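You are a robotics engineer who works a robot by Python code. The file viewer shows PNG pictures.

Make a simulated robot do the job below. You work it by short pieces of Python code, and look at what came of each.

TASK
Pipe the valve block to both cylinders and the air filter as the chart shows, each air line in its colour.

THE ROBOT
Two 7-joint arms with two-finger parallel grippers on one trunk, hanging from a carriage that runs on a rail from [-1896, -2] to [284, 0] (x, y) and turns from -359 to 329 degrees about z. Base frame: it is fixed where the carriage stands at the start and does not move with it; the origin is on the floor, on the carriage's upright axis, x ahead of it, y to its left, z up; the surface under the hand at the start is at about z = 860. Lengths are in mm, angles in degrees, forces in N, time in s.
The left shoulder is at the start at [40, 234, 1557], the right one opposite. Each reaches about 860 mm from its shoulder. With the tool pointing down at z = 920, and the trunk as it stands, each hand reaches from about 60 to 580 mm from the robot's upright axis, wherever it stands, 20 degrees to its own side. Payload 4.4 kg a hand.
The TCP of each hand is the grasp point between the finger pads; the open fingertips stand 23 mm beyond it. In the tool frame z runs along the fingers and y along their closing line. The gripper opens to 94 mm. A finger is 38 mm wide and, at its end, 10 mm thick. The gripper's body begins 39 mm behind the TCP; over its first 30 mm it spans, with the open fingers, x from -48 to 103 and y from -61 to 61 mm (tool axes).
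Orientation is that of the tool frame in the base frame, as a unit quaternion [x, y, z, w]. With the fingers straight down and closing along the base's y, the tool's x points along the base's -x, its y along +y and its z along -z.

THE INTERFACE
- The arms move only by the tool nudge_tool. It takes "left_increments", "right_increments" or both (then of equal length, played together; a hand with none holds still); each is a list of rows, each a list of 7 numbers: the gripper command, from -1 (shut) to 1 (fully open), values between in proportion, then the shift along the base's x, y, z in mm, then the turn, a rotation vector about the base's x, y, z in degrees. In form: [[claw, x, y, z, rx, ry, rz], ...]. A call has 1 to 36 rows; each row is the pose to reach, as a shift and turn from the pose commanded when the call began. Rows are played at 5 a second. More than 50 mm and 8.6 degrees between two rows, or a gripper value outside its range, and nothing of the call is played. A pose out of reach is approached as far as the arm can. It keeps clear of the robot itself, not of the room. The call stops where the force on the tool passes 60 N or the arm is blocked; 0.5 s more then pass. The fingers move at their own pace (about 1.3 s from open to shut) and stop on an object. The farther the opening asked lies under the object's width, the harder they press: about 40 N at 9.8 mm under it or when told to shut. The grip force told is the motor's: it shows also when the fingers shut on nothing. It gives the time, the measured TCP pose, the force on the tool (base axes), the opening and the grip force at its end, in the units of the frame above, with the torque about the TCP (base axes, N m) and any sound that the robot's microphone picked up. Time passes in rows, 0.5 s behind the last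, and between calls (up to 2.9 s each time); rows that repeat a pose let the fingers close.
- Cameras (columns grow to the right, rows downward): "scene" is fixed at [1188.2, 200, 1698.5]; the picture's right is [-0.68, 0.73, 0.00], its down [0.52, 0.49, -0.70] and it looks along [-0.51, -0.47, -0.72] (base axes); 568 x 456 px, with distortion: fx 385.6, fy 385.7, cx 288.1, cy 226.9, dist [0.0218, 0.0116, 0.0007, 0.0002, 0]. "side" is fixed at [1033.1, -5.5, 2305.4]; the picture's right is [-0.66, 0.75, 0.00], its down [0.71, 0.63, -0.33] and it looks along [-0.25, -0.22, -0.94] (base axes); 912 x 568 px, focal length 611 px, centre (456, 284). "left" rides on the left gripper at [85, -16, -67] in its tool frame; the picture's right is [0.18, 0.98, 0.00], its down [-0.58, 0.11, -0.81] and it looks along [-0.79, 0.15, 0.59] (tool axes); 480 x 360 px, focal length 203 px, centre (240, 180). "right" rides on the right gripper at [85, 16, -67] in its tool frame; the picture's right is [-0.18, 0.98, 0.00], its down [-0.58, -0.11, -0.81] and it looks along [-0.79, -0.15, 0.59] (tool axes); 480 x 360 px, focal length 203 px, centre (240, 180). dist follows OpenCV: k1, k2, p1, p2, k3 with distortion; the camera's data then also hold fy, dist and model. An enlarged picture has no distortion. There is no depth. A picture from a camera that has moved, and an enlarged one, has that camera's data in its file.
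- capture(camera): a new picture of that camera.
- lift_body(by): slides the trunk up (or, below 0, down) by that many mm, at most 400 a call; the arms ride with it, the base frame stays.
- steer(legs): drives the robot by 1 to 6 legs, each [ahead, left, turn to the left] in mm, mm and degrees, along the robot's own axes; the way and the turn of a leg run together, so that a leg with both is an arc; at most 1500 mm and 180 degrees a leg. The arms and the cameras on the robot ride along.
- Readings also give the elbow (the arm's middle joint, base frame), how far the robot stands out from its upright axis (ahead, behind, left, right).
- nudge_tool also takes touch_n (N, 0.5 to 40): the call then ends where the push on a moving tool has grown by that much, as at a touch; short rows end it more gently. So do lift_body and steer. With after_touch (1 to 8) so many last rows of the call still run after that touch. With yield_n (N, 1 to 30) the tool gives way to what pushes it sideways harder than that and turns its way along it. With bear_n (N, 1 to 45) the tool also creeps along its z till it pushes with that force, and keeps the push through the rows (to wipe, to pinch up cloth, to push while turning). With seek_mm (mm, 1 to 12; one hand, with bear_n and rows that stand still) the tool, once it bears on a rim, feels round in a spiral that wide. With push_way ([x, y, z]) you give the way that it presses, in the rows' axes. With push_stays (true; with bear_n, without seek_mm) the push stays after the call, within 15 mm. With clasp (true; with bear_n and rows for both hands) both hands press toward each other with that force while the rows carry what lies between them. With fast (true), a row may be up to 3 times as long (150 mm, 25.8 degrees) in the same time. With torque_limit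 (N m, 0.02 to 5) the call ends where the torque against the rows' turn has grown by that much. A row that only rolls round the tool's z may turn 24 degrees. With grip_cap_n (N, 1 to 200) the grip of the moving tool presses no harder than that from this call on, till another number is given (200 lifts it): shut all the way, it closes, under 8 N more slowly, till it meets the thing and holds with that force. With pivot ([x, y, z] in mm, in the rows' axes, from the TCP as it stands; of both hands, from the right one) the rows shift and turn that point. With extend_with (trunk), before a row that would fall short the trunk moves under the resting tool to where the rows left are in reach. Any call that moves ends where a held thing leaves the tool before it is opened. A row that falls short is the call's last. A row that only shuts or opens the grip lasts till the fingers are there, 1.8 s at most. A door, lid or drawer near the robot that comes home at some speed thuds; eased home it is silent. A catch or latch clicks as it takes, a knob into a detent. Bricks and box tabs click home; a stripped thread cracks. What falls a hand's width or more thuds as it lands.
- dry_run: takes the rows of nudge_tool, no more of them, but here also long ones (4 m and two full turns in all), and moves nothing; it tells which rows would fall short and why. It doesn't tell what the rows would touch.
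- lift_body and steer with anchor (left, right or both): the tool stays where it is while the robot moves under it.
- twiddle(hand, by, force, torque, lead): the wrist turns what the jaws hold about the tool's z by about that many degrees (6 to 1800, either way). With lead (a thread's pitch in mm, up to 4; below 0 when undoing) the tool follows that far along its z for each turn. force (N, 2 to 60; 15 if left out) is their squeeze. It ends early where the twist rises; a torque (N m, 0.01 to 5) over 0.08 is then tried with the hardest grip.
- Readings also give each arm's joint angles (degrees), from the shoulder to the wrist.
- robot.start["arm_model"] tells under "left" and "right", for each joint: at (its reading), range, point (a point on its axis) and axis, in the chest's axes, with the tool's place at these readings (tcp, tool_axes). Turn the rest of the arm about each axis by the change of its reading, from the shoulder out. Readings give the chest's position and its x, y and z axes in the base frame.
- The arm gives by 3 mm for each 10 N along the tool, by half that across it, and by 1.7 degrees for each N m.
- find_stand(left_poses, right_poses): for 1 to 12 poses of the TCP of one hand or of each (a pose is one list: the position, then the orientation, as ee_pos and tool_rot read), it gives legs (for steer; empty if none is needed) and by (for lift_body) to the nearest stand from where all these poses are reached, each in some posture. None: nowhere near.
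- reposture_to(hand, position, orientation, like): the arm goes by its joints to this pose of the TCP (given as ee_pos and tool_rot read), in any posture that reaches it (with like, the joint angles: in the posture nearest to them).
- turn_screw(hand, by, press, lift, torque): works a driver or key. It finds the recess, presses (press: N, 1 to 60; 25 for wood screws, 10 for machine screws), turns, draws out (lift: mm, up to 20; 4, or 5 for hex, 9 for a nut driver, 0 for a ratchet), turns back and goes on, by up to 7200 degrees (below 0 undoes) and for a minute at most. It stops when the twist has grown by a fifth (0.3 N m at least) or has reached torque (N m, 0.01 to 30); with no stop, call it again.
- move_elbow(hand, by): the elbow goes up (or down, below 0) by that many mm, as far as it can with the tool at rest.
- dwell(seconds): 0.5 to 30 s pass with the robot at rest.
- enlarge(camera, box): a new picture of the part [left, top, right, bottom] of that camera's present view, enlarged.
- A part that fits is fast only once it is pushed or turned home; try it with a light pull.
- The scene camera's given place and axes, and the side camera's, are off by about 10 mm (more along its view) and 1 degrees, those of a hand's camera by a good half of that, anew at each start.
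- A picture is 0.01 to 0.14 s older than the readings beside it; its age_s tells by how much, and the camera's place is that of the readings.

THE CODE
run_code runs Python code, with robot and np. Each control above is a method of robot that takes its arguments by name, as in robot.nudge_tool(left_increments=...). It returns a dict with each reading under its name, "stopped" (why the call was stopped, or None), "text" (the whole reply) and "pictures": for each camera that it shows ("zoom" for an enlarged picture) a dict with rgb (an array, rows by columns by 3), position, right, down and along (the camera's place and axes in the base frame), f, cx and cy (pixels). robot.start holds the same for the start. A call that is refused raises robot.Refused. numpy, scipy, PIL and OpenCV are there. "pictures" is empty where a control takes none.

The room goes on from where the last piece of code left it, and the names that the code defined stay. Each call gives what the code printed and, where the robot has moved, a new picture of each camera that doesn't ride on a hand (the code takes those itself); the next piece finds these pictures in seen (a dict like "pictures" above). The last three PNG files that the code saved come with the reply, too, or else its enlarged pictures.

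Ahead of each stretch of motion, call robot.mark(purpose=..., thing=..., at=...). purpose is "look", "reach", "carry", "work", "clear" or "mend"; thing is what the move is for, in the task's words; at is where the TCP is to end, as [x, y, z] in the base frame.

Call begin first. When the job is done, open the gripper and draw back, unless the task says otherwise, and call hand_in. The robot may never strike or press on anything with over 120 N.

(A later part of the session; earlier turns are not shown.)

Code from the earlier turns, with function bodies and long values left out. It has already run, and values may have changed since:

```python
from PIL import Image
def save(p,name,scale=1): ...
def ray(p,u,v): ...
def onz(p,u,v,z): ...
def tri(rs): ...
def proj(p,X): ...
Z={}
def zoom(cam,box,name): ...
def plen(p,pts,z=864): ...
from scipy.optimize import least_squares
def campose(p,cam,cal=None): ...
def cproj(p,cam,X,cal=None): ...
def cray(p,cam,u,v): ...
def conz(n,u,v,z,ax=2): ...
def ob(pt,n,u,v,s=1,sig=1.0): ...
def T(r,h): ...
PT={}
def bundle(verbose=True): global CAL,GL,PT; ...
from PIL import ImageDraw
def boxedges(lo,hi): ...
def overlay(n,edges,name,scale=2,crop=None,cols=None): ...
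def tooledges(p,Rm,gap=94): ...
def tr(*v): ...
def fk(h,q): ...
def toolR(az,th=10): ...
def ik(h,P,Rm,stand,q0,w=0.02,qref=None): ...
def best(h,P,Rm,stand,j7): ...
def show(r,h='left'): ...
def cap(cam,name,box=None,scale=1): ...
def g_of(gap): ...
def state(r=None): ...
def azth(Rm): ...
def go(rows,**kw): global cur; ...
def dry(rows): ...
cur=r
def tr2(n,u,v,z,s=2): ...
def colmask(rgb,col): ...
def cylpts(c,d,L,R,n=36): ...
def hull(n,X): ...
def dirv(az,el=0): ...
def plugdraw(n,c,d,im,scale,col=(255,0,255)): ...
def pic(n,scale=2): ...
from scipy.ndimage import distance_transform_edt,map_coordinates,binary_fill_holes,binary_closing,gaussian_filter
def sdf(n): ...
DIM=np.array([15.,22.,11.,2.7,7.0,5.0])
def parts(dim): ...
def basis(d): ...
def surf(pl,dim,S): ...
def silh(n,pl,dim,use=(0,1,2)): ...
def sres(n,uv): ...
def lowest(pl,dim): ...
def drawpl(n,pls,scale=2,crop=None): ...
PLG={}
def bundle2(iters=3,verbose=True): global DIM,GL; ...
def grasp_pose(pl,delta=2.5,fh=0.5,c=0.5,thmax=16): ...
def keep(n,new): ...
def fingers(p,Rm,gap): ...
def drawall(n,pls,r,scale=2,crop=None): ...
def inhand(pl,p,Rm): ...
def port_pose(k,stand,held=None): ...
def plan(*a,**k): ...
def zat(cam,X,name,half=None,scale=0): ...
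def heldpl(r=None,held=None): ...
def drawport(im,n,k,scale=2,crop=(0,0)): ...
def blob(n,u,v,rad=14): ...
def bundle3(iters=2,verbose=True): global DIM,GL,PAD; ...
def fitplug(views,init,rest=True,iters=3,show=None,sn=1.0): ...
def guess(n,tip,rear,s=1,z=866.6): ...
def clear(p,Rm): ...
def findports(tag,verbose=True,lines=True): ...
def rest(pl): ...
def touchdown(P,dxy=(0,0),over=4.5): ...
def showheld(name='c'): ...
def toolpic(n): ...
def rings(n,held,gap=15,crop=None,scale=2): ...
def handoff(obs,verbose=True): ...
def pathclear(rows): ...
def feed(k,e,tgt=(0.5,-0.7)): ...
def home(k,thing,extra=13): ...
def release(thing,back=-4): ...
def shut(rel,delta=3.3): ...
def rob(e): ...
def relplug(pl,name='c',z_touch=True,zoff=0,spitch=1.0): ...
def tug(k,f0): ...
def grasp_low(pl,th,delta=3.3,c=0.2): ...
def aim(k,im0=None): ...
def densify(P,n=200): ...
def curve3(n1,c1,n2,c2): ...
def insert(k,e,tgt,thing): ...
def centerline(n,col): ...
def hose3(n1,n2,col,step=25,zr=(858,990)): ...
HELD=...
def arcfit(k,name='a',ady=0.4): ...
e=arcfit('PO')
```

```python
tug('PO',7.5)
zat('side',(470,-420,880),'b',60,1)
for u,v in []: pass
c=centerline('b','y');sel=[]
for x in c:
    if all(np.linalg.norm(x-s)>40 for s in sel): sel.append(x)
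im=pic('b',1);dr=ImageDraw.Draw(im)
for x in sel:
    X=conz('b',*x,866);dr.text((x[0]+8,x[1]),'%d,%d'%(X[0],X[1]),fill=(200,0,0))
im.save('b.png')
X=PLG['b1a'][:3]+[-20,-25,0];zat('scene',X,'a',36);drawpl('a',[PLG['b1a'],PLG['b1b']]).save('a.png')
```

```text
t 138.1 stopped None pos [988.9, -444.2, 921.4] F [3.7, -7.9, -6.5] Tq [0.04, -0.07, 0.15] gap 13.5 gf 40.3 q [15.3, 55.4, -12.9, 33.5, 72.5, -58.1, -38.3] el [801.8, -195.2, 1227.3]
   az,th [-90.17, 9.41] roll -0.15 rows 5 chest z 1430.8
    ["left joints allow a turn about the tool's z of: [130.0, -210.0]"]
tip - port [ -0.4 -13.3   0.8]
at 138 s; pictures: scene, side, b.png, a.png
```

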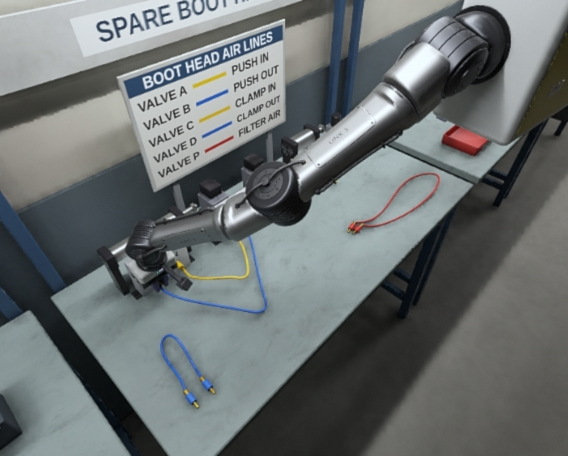

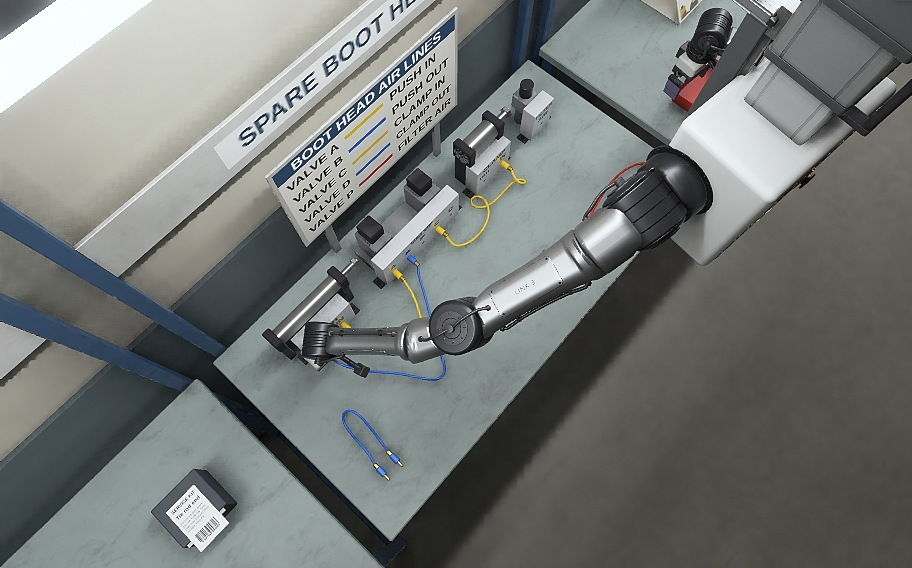

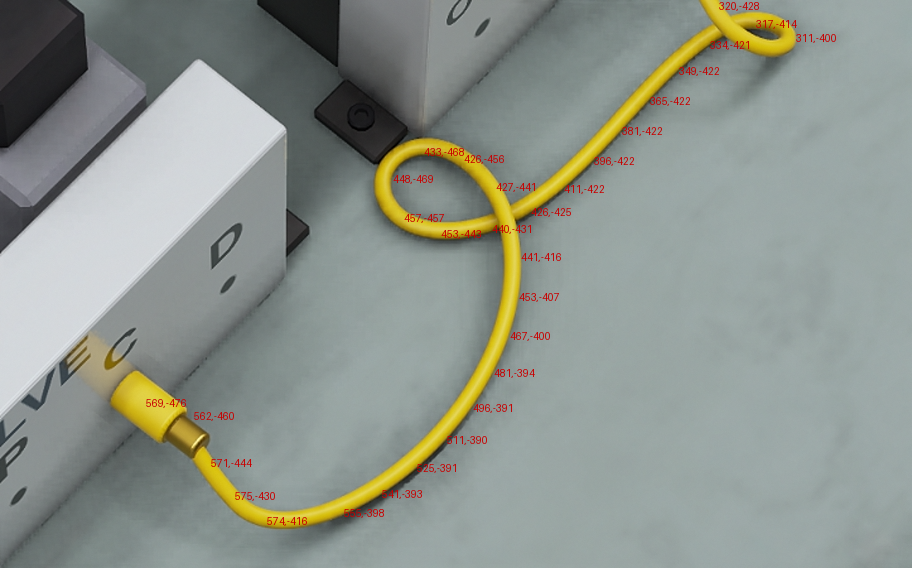

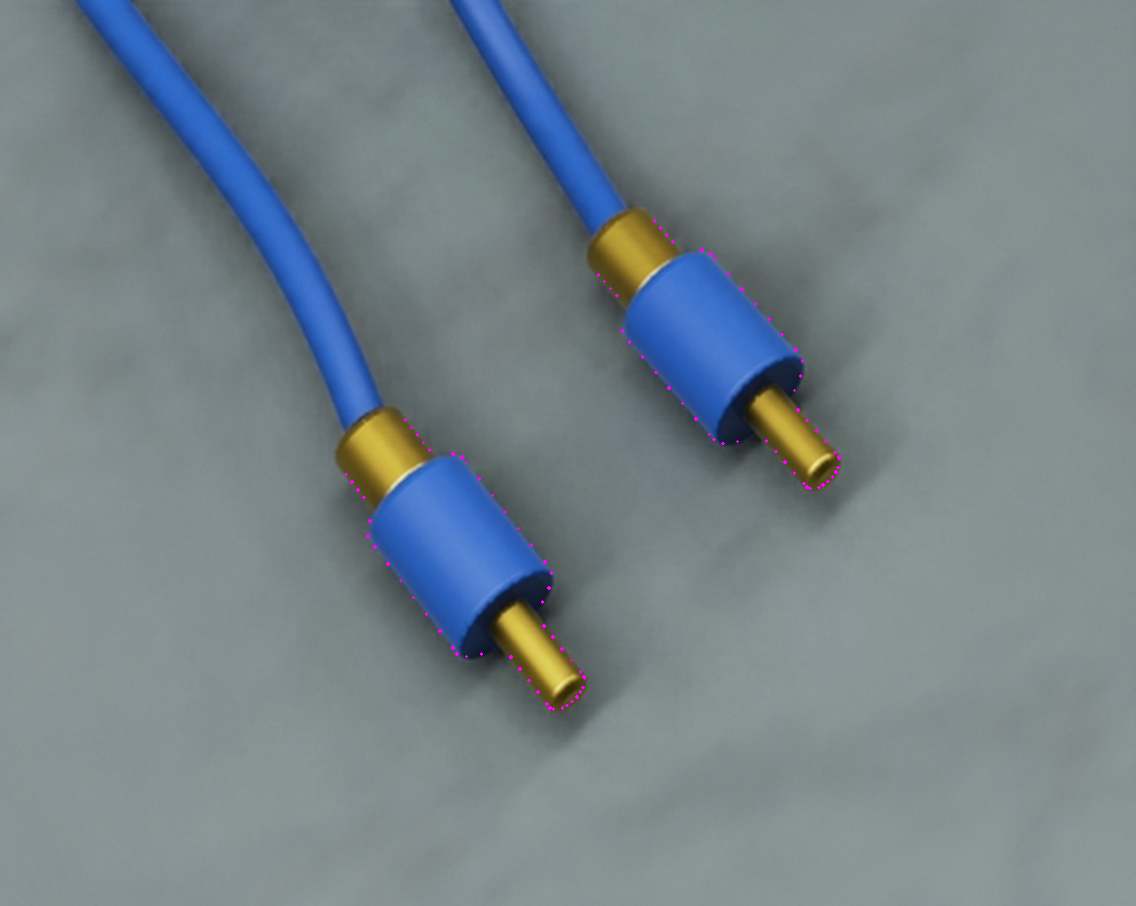

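```python
pl=rest(PLG['b1a']);P,az,th=grasp_pose(pl,delta=3.3,fh=0.5,c=0.2);print(P,az,th)
release('long blue air line, plug in push cylinder OUT',-3.5)
p0=state()[0]
rows=plan([(p0+[0,14,36],-90,10),(p0+[8,62,55],-64,11),(P+[-8,-12,88],az-8,th),(P+[0,0,78],az,th)],smooth=0.02)
dry(rows);print(pathclear(rows))
for X in [(720,255),(683,93),(712,55),(750,83),(712,125)]: print(conz('S',*X,912))
print(cur['right_ee_pos'])
```

```text
[1101.  -184.9  886. ] 87.53126571577953 12.06661037185806
t 139.1 stopped None pos [990.5, -444.4, 922.7] F [-0.2, -0.2, 0.5] Tq [-0.05, 0.01, 0.06] gap 26.5 gf 0.1 q [15.8, 55.3, -12.9, 32.9, 72.5, -58.1, -39.1] el [798.2, -197.7, 1229.1]
   az,th [-90.4, 9.41] roll 0.03 rows 3 chest z 1429.7
    ["left joints allow a turn about the tool's z of: [130.0, -210.0]"]
25 every row is in reach
{('box', 'push'): 15.0, ('rail', 'push'): 14.3, ('fing', 'push'): 7.4}
[169.7 104.6 912. ]
[-166.  -238.8  912. ]
[-326.3 -251.1  912. ]
[-317.6 -119.7  912. ]
[-133.3 -121.9  912. ]
[-100.5, -238.9, 1037.7]
at 139 s; pictures: scene, side
```

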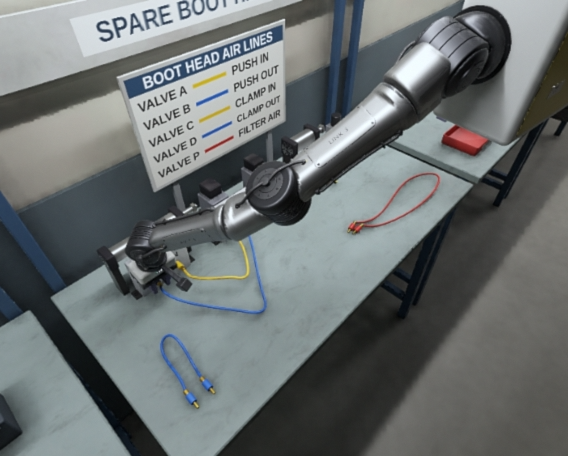

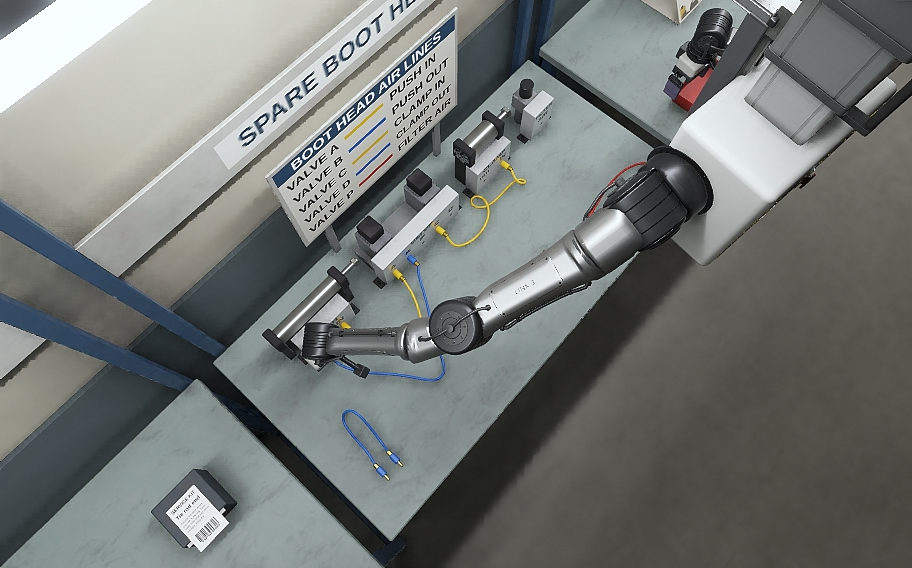

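```python
robot.mark(purpose='reach',thing='short blue air line, first plug',at=list(P))
go(rows)
err=state()[0]-(P+[0,0,78]);print(err)
if np.linalg.norm(err)<4:
    dz=float(P[2]+10-state()[0][2]);r=robot.lift_body(by=dz);cur=r;show(r);print(r['chest position'],r['right_ee_pos'],r['right_ft_force'])
    rel=relplug(pl,z_touch=False)
```

```text
t 144.4 stopped None pos [1101.5, -185.3, 963.8] F [-0.4, 0.3, 0.5] Tq [0.0, -0.02, -0.01] gap 26.5 gf 0.0 q [-23.8, 62.3, 16.4, 36.3, 71.6, -71.1, 127.6] el [846.1, -72.2, 1267.8]
   az,th [87.71, 11.86] roll -0.09 rows 25 chest z 1431.5
    ["left joints allow a turn about the tool's z of: [300.0, -40.0]"]
[ 0.5 -0.4 -0.2]
t 145.8 stopped None pos [1102.7, -186.8, 896.0] F [0.5, 0.4, -0.3] Tq [0.02, 0.03, 0.0] gap 26.5 gf 0.0 q [-24.3, 62.6, 16.2, 36.8, 72.1, -70.9, 127.7] el [848.1, -73.4, 1198.0]
[281.7, 0.4, 1364.0] [-99.5, -237.2, 969.5] [0.2, -0.8, 0.2]
plug [1102.  -141.7  866.8   87.5   -0.5] edge 0.19 delta 6.2 lateral 1.9 F above axis 11.1 TH 12.4 yaw 0.2
at 146 s; pictures: scene, side, c.png
```

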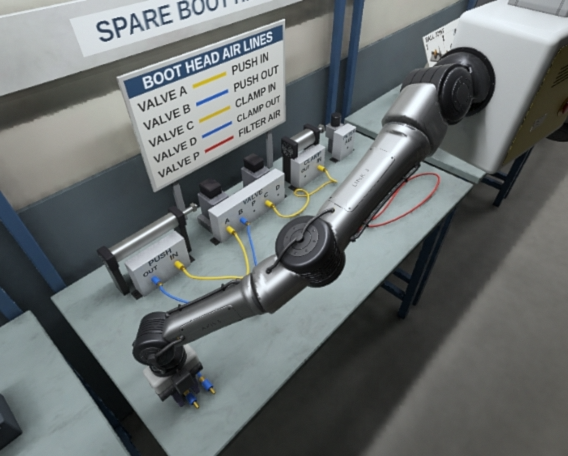

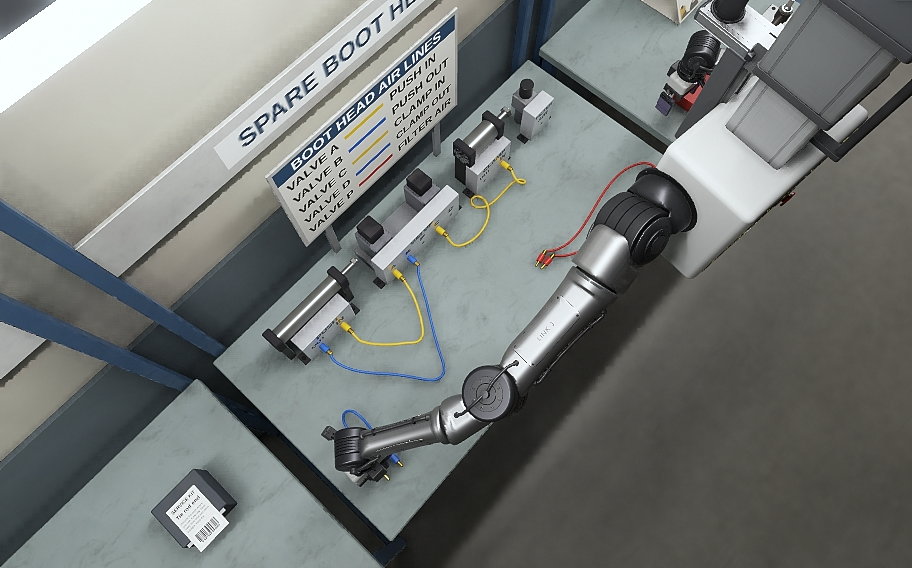

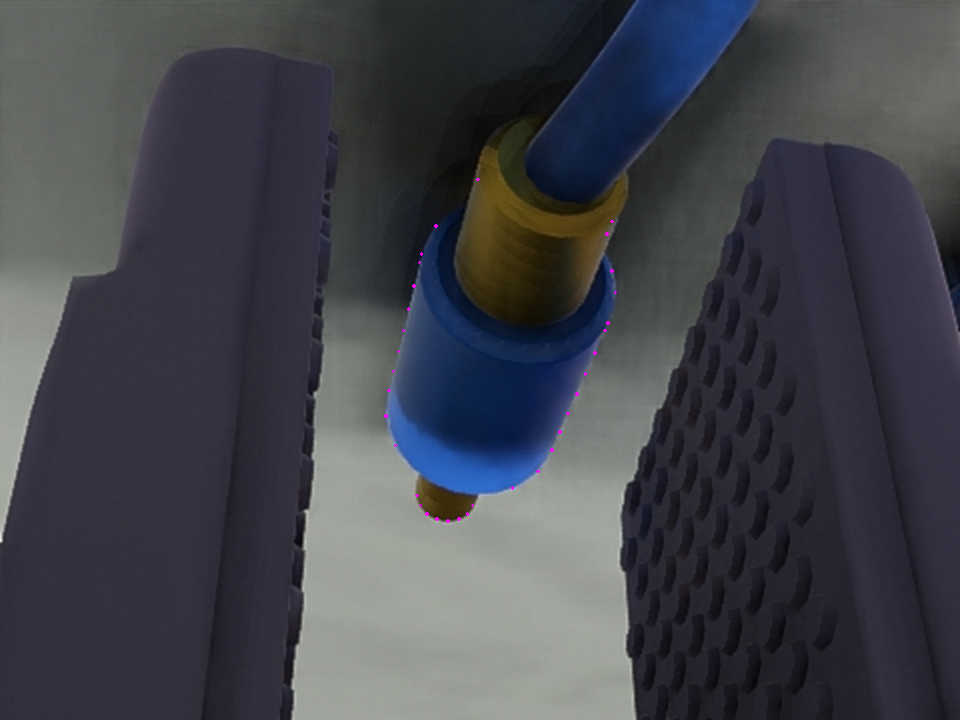

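```python
touchdown(P,(-1.7,1.5));rel=relplug(pl);keep('c','k1')
dl=(rel[0][:3]-(rel[1]+rel[2]@[-18.7,0,22.6]))@dirv(rel[0][3],rel[0][4])-DIM[0]
if 0<dl<7:
    HELD=shut(rel,3.5);cap('left','c',[200,100,290,205],0);im0=rings('c',HELD,13)
    robot.mark(purpose='carry',thing='short blue air line to clamp cylinder OUT',at=list(port_pose('CO',-14.5)))
    r=robot.lift_body(by=75);cur=r;show(r)
    p0=state()[0]
    rows=plan([((1070,-190,1040),78,12),((760,-300,1075),-10,12),((450,-385,1050),-90,HELD[1])],smooth=0.06)
    dry(rows);print(pathclear(rows))
```

```text
t 147.2 stopped stopped in row 4 (left hand): the force on the tool changed by as much as was asked; the commanded pose now lies on the row's line, as far along as the tool got pos [1100.6, -184.2, 886.0] F [0.5, -0.2, -0.2] Tq [-0.01, 0.0, 0.02] gap 26.5 gf 0.0 q [-22.6, 61.8, 15.2, 35.3, 71.4, -70.2, 127.0] el [844.9, -75.8, 1195.9]
   az,th [87.38, 11.94] roll -0.13 rows 7 chest z 1364.0
    ["left joints allow a turn about the tool's z of: [300.0, -50.0]", "stopped in row 4 (left hand): the force on the tool changed by as much as was asked; the commanded pose now lies on the row's line, as far along as the tool got"]
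low corner z 860.0
plug [1101.6 -143.4  867.4   87.9   -0.8] edge 0.35 delta 2.5 lateral -1.4 F above axis 0.3 TH 12.8 yaw 0.4
t 147.9 stopped None pos [1102.3, -185.9, 886.5] F [-0.4, -0.4, 1.2] Tq [0.0, -0.01, 0.0] gap 13.3 gf 40.7 q [-21.0, 61.9, 14.5, 33.8, 71.1, -70.3, 126.1] el [844.0, -81.3, 1194.5]
   az,th [87.38, 11.94] roll -0.13 rows 3 chest z 1364.0
    ["left joints allow a turn about the tool's z of: [300.0, -50.0]"]
held (array([-36.2,   0. ,  26.9]), np.float64(12.82892586340943))
t 149.4 stopped None pos [1102.1, -185.8, 960.9] F [-1.5, 0.3, -0.3] Tq [0.02, 0.02, 0.03] gap 13.3 gf 39.7 q [-20.9, 61.9, 14.4, 33.7, 71.0, -70.3, 126.1] el [842.8, -80.8, 1269.5]
25 every row is in reach
{}
at 149 s; pictures: scene, side, c.png
```

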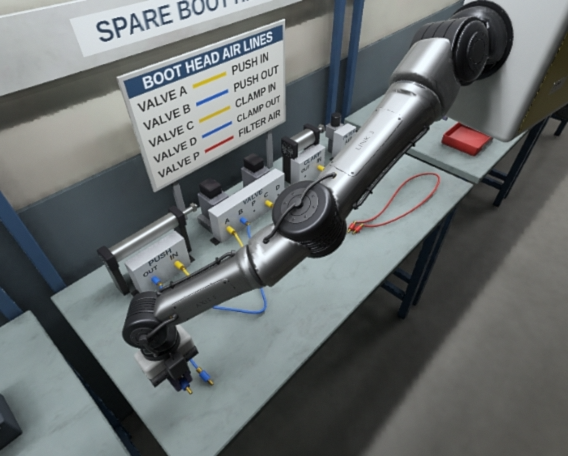

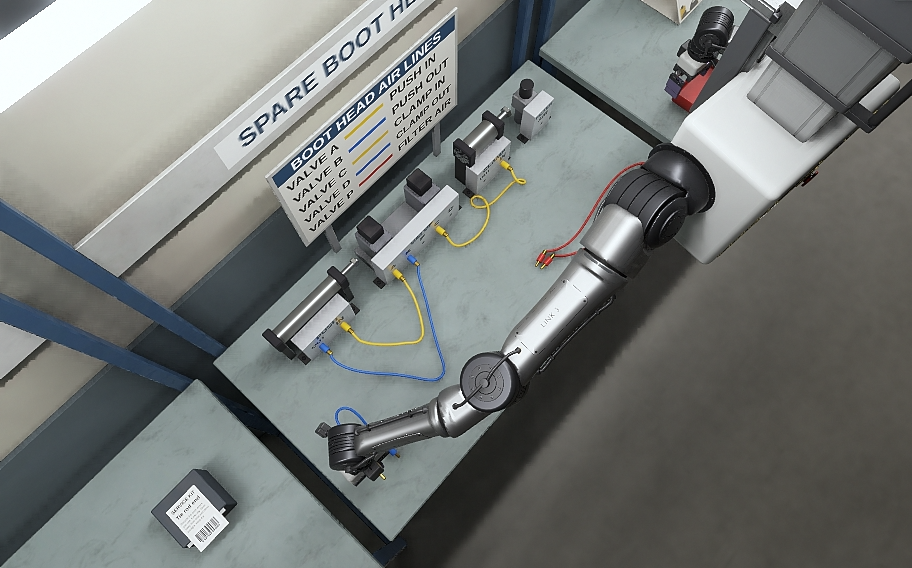

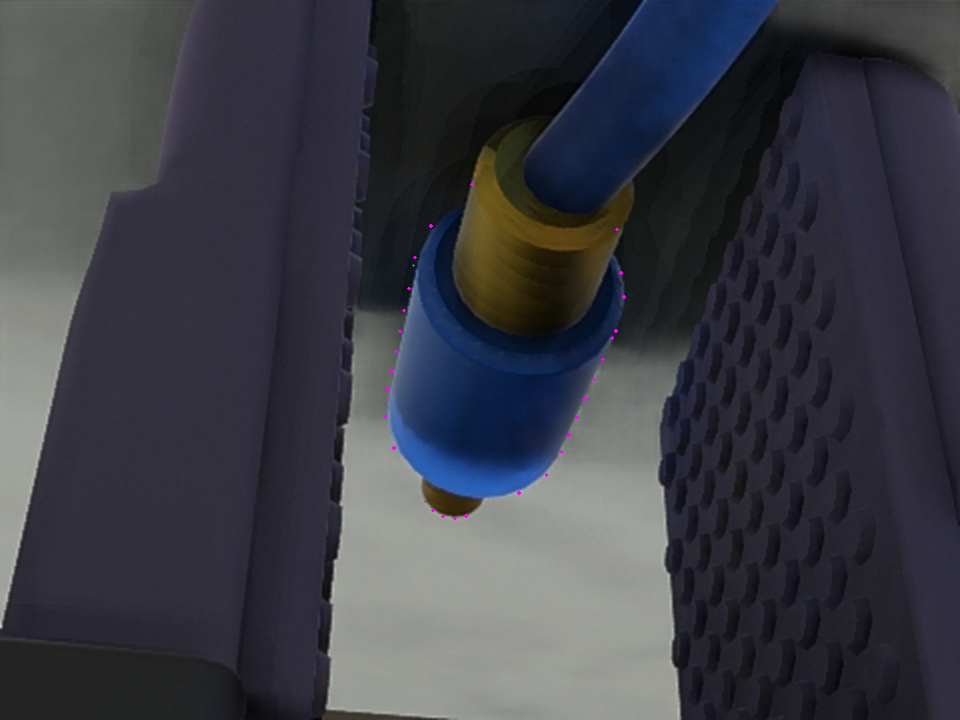

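```python
print(len(rows)); 
r=go(rows)
state()
cap('left','c')
cap('scene','s')
```

```text
25
t 154.9 stopped None pos [450.7, -383.9, 1050.2] F [-0.6, 0.6, -0.3] Tq [-0.02, 0.02, -0.02] gap 13.3 gf 39.9 q [13.2, 42.3, -43.3, 128.2, 28.7, -96.9, 62.1] el [729.2, -189.4, 1160.0]
   az,th [-89.92, 13.15] roll -0.01 rows 25 chest z 1439.4
    ["left joints allow a turn about the tool's z of: [290.0, -170.0]"]
at 155 s; pictures: scene, side, c.png, s.png
```

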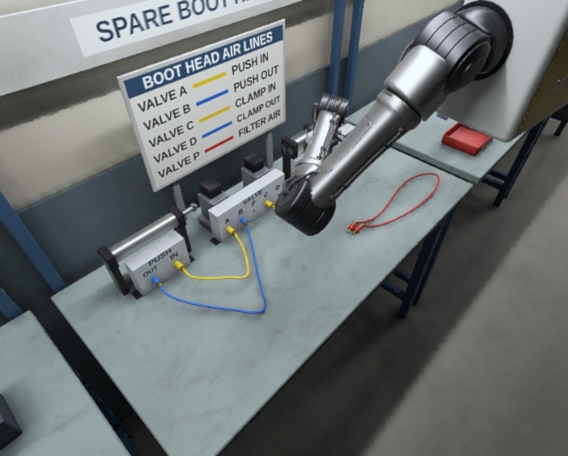

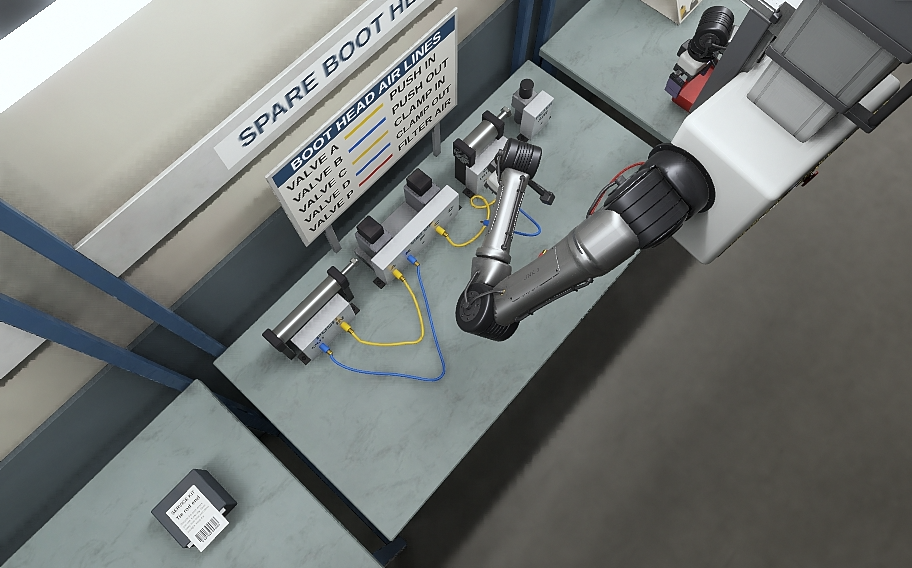

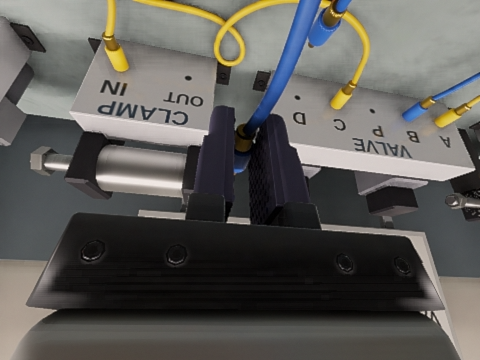

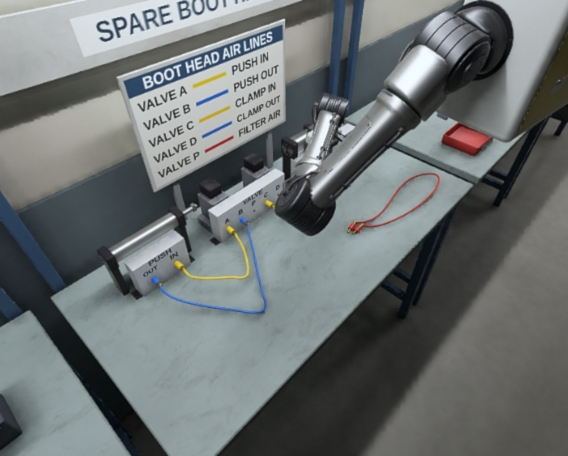

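```python
import inspect
zat('side',np.array([470,-370,950.]),'z',60,1)
```

```text
at 155 s; pictures: z.png
```

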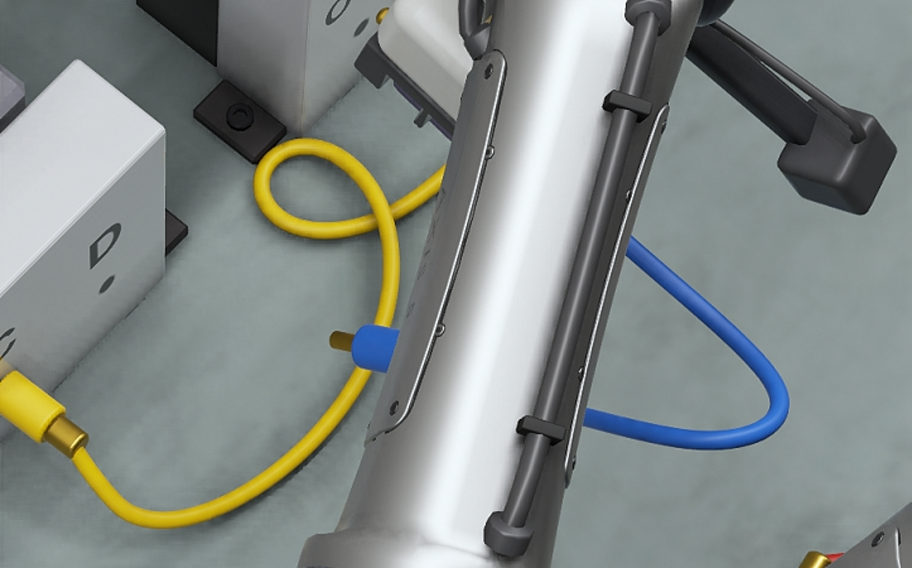

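```python
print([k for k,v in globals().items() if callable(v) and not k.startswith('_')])
cap('left','h',[280,0,380,75],0)
```

```text
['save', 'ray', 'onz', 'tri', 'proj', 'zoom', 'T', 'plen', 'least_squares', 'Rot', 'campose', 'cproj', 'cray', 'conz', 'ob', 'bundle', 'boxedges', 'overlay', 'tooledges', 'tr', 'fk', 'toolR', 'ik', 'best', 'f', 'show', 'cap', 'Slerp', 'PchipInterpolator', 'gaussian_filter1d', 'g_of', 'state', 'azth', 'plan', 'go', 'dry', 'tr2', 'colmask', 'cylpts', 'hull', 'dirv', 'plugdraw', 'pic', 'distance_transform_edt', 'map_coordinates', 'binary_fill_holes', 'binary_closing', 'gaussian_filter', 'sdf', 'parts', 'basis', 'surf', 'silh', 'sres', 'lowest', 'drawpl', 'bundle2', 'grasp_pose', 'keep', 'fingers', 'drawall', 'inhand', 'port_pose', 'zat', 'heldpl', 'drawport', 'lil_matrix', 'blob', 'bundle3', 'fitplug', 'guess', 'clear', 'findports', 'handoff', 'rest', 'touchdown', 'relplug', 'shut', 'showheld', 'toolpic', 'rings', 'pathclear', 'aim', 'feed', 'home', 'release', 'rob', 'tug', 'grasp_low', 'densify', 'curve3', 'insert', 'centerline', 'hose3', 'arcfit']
at 155 s; pictures: 434_zoom.png
```

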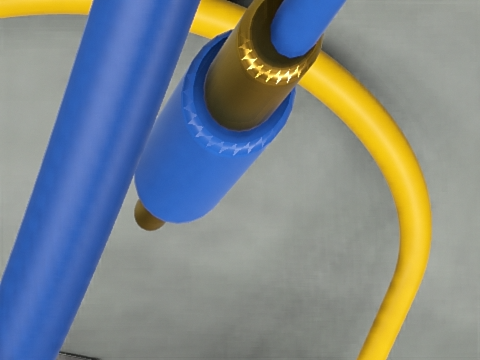

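```python
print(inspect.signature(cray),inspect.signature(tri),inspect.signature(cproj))
def tri2(obs):
    A=np.zeros((3,3));b=np.zeros(3);rs=[]
    for n,u,v in obs:
        p0=np.array(conz(n,u,v,860.));p1=np.array(conz(n,u,v,1000.))
        d=(p1-p0)/np.linalg.norm(p1-p0);M=np.eye(3)-np.outer(d,d);A+=M;b+=M@p0;rs.append((M,p0))
    X=np.linalg.solve(A,b)
    return X.round(1),[round(float(np.linalg.norm(M@(X-p))),1) for M,p in rs]
print(tri2([('h',149,217),('z',333,340)]))
print(tri2([('h',175,182),('z',362,346)]))
```

```text
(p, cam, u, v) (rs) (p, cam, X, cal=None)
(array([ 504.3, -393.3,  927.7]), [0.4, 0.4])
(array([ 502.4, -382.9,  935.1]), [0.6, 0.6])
at 155 s; pictures: none, as the robot has not moved
```

```python
Pp=port_pose('CO',10)
print(Pp)
Pp=np.array(Pp)+[0.8,0,0.8]
rows=plan([((449,-400,992),-90,HELD[1]),((430,-409,948),-90,HELD[1]),(Pp,-90,HELD[1])],vmax=90,smooth=0.05)
print(len(rows),pathclear(rows))
print(np.round(rows,1))
```

```text
[ 398.  -419.3  918.7]
4 {('box', 'clamp'): 15.9}
[[  -1.    -0.7   -6.4  -23.3    0.1   -0.    -0. ]
 [  -1.   -10.6  -20.3  -78.8    0.3   -0.    -0.1]
 [  -1.   -39.5  -31.3 -119.4    0.3   -0.    -0.1]
 [  -1.   -51.9  -35.4 -130.7    0.3   -0.    -0.1]]
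at 155 s; pictures: none, as the robot has not moved
```

```python
rows=plan([((449,-400,992),-90,HELD[1]),((430,-409,948),-90,HELD[1]),(Pp,-90,HELD[1])],vmax=20,smooth=0.05)
print(len(rows),pathclear(rows))
r=go(rows)
state()
cap('left','c')
e=aim('CO',im0);print(e)
```

```text
10 {('box', 'clamp'): 15.9}
t 157.4 stopped None pos [397.4, -420.0, 919.7] F [0.7, 0.1, -0.4] Tq [0.0, 0.05, -0.01] gap 13.2 gf 40.3 q [14.3, 29.9, -50.3, 102.0, 19.4, -80.9, 57.7] el [661.7, -193.5, 1114.1]
   az,th [-89.88, 12.82] roll -0.34 rows 10 chest z 1439.4
    ["left joints allow a turn about the tool's z of: [290.0, -160.0]"]
[('D', [6.1, 8.9], np.float64(0.88))]
reading: tip - port [-0.6  9.3  1. ]  picture pose: [-0.5  8.   1. ]
hand true - picture pose [-0.68, 0.09, -1.23, 0.0, 0.0, -0.01] res [-0.01, -0.0]
camera: tip - port [-1.2  8.1 -0.2]
[-1.2  8.1 -0.2]
at 157 s; pictures: scene, side, c.png
```

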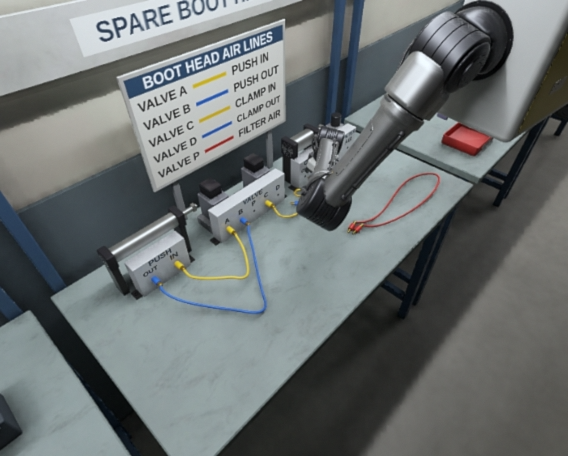

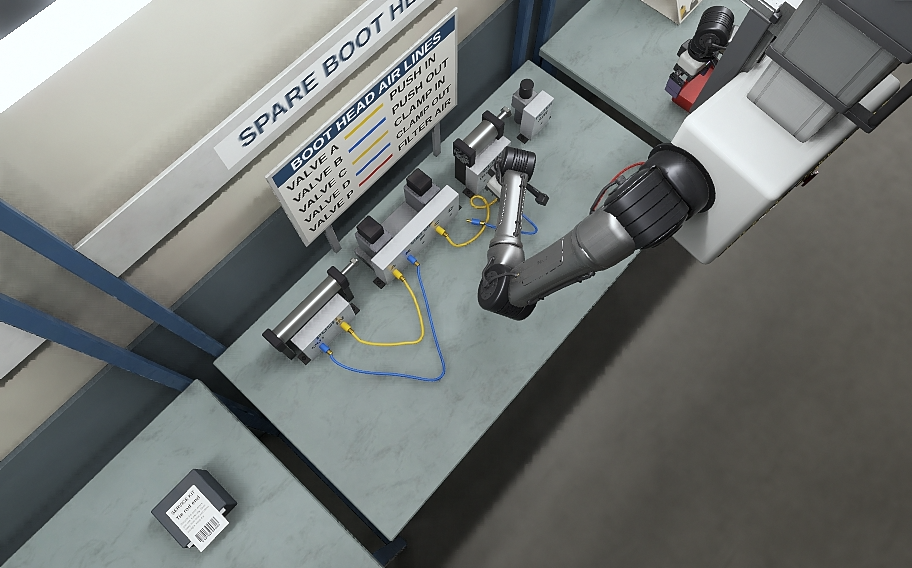

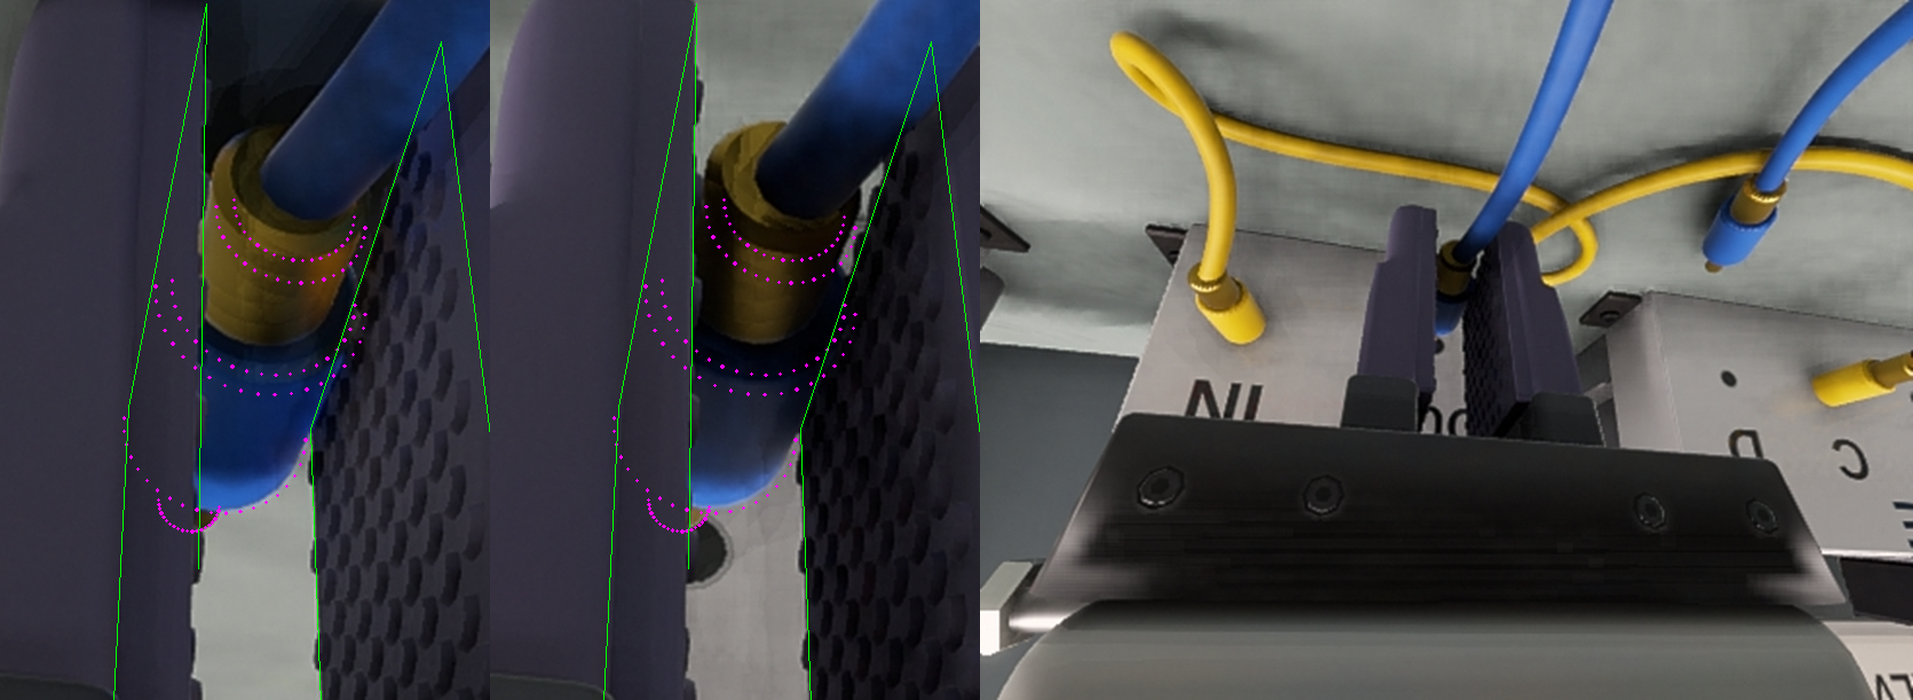

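```python
d=insert('CO',e,(0.0,0.3),'blue air line into CLAMP OUT')
print(d)
```

```text
t 159.6 stopped stopped in row 9 (left hand): the force on the tool changed by as much as was asked; the commanded pose now lies on the row's line, as far along as the tool got pos [399.5, -438.4, 920.6] F [1.8, 0.6, 0.4] Tq [0.03, -0.04, 0.1] gap 13.2 gf 40.0 q [16.1, 29.3, -49.6, 99.4, 20.7, -80.4, 56.1] el [654.3, -203.2, 1116.6]
   az,th [-89.79, 12.75] roll -0.27 rows 9 chest z 1439.3
    ["left joints allow a turn about the tool's z of: [290.0, -160.0]", "stopped in row 9 (left hand): the force on the tool changed by as much as was asked; the commanded pose now lies on the row's line, as far along as the tool got"]
depth 10.3
t 160.6 stopped None pos [399.9, -444.3, 921.6] F [2.7, 15.2, 6.1] Tq [0.02, -0.07, 0.13] gap 13.2 gf 40.1 q [17.1, 28.9, -49.3, 98.1, 21.7, -80.5, 55.1] el [652.3, -210.4, 1119.3]
   az,th [-89.84, 12.18] roll -0.02 rows 5 chest z 1438.1
    ["left joints allow a turn about the tool's z of: [290.0, -160.0]", 'heard: snap']
tip - port [  2.  -14.8   2.4]
10.300643607040058
at 161 s; pictures: scene, side
```

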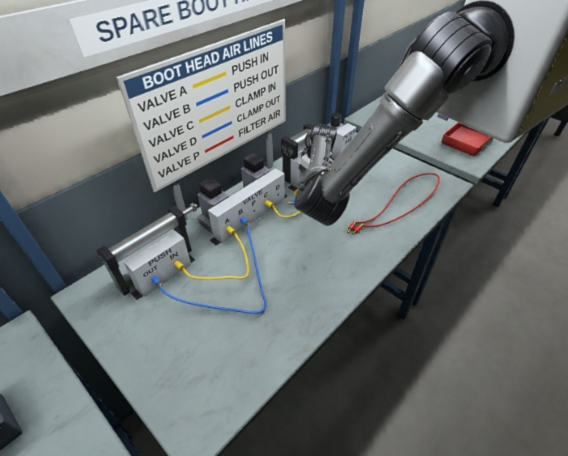

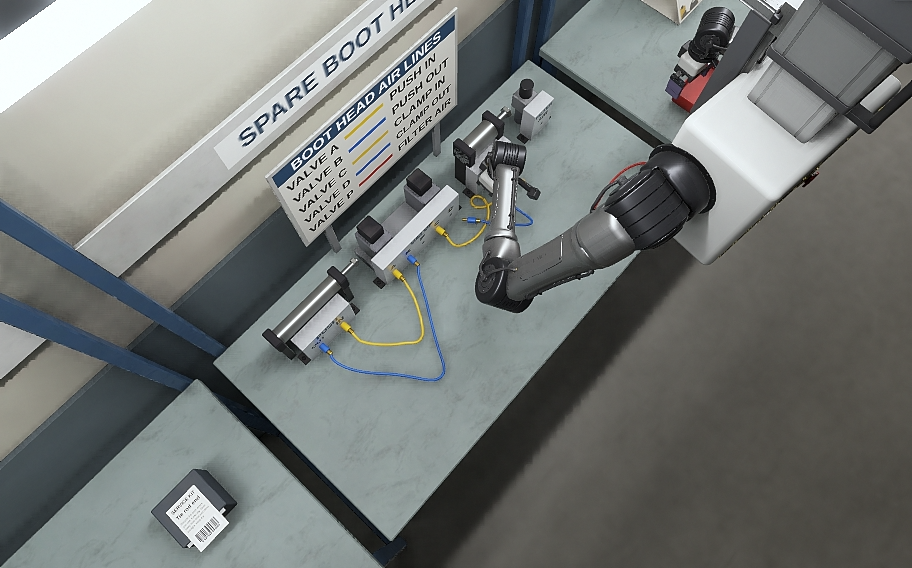

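```python
tug('CO',15.2)
```

```text
t 162.0 stopped None pos [400.0, -444.0, 921.2] F [0.2, -5.2, -3.9] Tq [0.05, 0.04, 0.0] gap 13.2 gf 39.9 q [16.4, 29.2, -49.3, 98.7, 21.0, -80.0, 55.4] el [656.2, -207.8, 1119.2]
   az,th [-89.88, 12.82] roll -0.34 rows 5 chest z 1437.7
    ["left joints allow a turn about the tool's z of: [290.0, -160.0]"]
tip - port [  2.  -14.7   2.5]
at 162 s; pictures: scene, side
```

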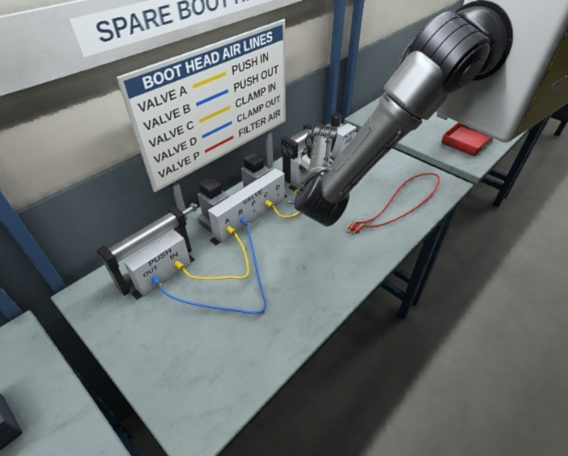

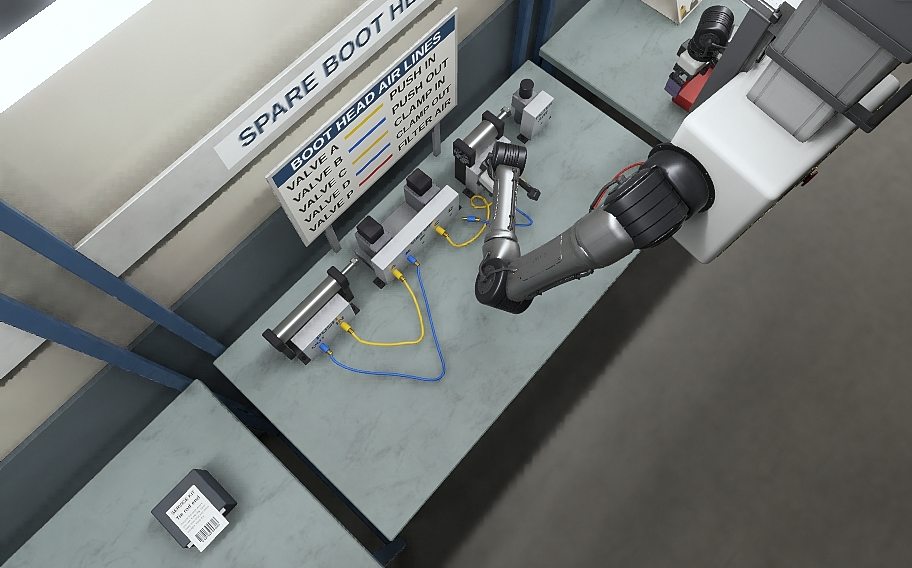

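```python
X=np.array([502,-425,868.])
zat('side',X,'b',30,1)
cap('left','h')
cap('left','h2',[330,60,450,150],0)
zat('scene',X,'a',25,1)
from PIL import Image
print(type(V) if 'V' in globals() else None)
```

```text
None
at 162 s; pictures: b.png, h.png, a.png
```

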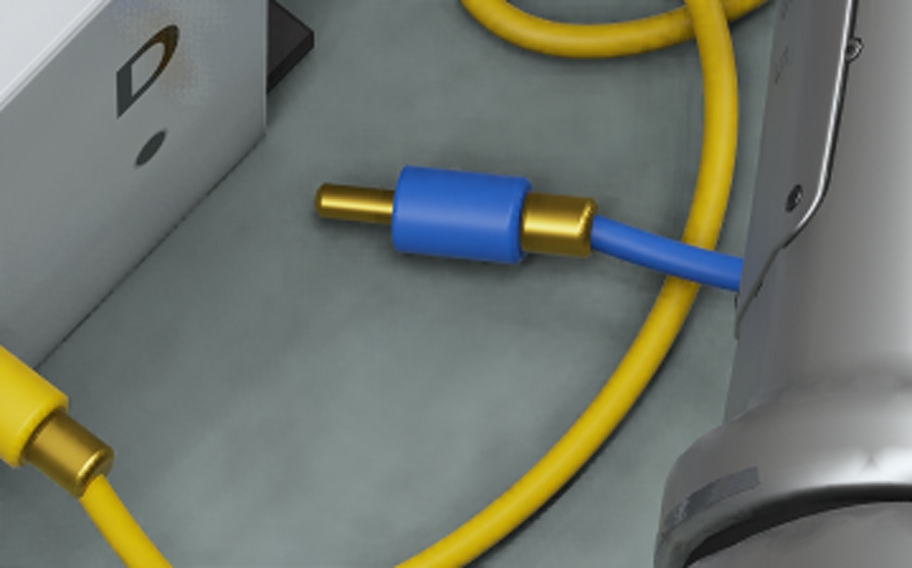

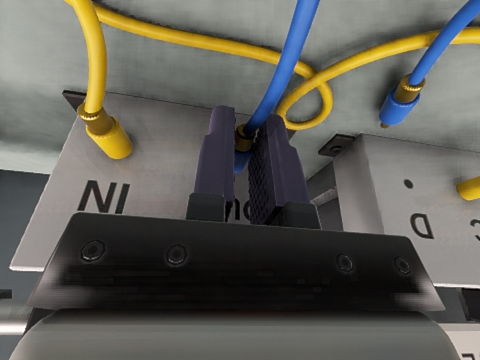

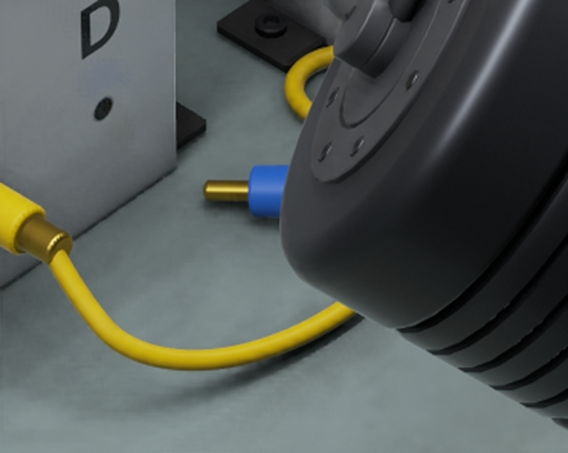

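```python
g=guess('b',(316,201),(597,227));print(g)
print(tri2([('b',317,201),('a',204,190)]),tri2([('b',398,208),('a',252,191)]))
pl=fitplug(['b'],g,show='f.png');print(pl)
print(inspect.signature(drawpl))
```

```text
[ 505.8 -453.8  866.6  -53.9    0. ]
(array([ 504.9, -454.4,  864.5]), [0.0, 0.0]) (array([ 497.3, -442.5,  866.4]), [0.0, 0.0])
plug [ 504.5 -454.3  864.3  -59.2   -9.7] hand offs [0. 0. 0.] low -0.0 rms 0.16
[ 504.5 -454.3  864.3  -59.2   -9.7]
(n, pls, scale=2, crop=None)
at 162 s; pictures: f.png
```

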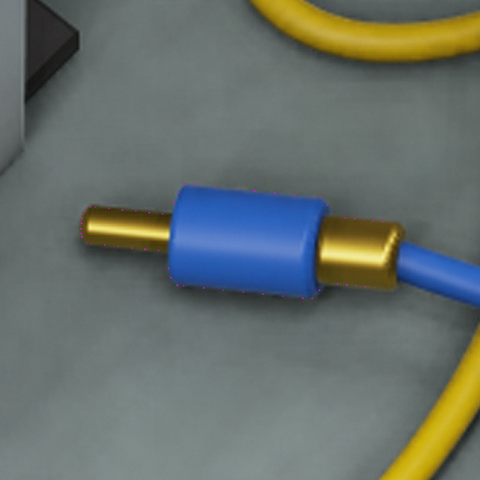

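```python
pl=fitplug(['b','h2'],pl,show='f.png');print(pl)
plb=np.array(pl)
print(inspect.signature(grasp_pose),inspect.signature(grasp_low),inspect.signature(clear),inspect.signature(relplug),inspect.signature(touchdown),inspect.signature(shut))
for dl in (3.3,):
    P,az,th=grasp_pose(rest(plb),delta=dl,fh=0.5,c=0.2);print('gp',np.round(P,1),az,th,clear(P,toolR(az,th)))
P,az,th=grasp_low(rest(plb),4);print('gl',np.round(P,1),az,th,clear(P,toolR(az,th)))
import dis
```

```text
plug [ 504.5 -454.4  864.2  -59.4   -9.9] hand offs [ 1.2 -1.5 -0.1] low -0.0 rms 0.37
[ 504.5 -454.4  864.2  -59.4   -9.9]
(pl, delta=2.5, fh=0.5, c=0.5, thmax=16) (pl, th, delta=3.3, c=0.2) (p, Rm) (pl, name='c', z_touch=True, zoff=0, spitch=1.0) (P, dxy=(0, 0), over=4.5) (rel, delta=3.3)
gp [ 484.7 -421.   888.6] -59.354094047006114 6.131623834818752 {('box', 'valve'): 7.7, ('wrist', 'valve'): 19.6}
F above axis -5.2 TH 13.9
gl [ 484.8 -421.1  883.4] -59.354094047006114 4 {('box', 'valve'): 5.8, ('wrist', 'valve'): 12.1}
at 162 s; pictures: f.png
```

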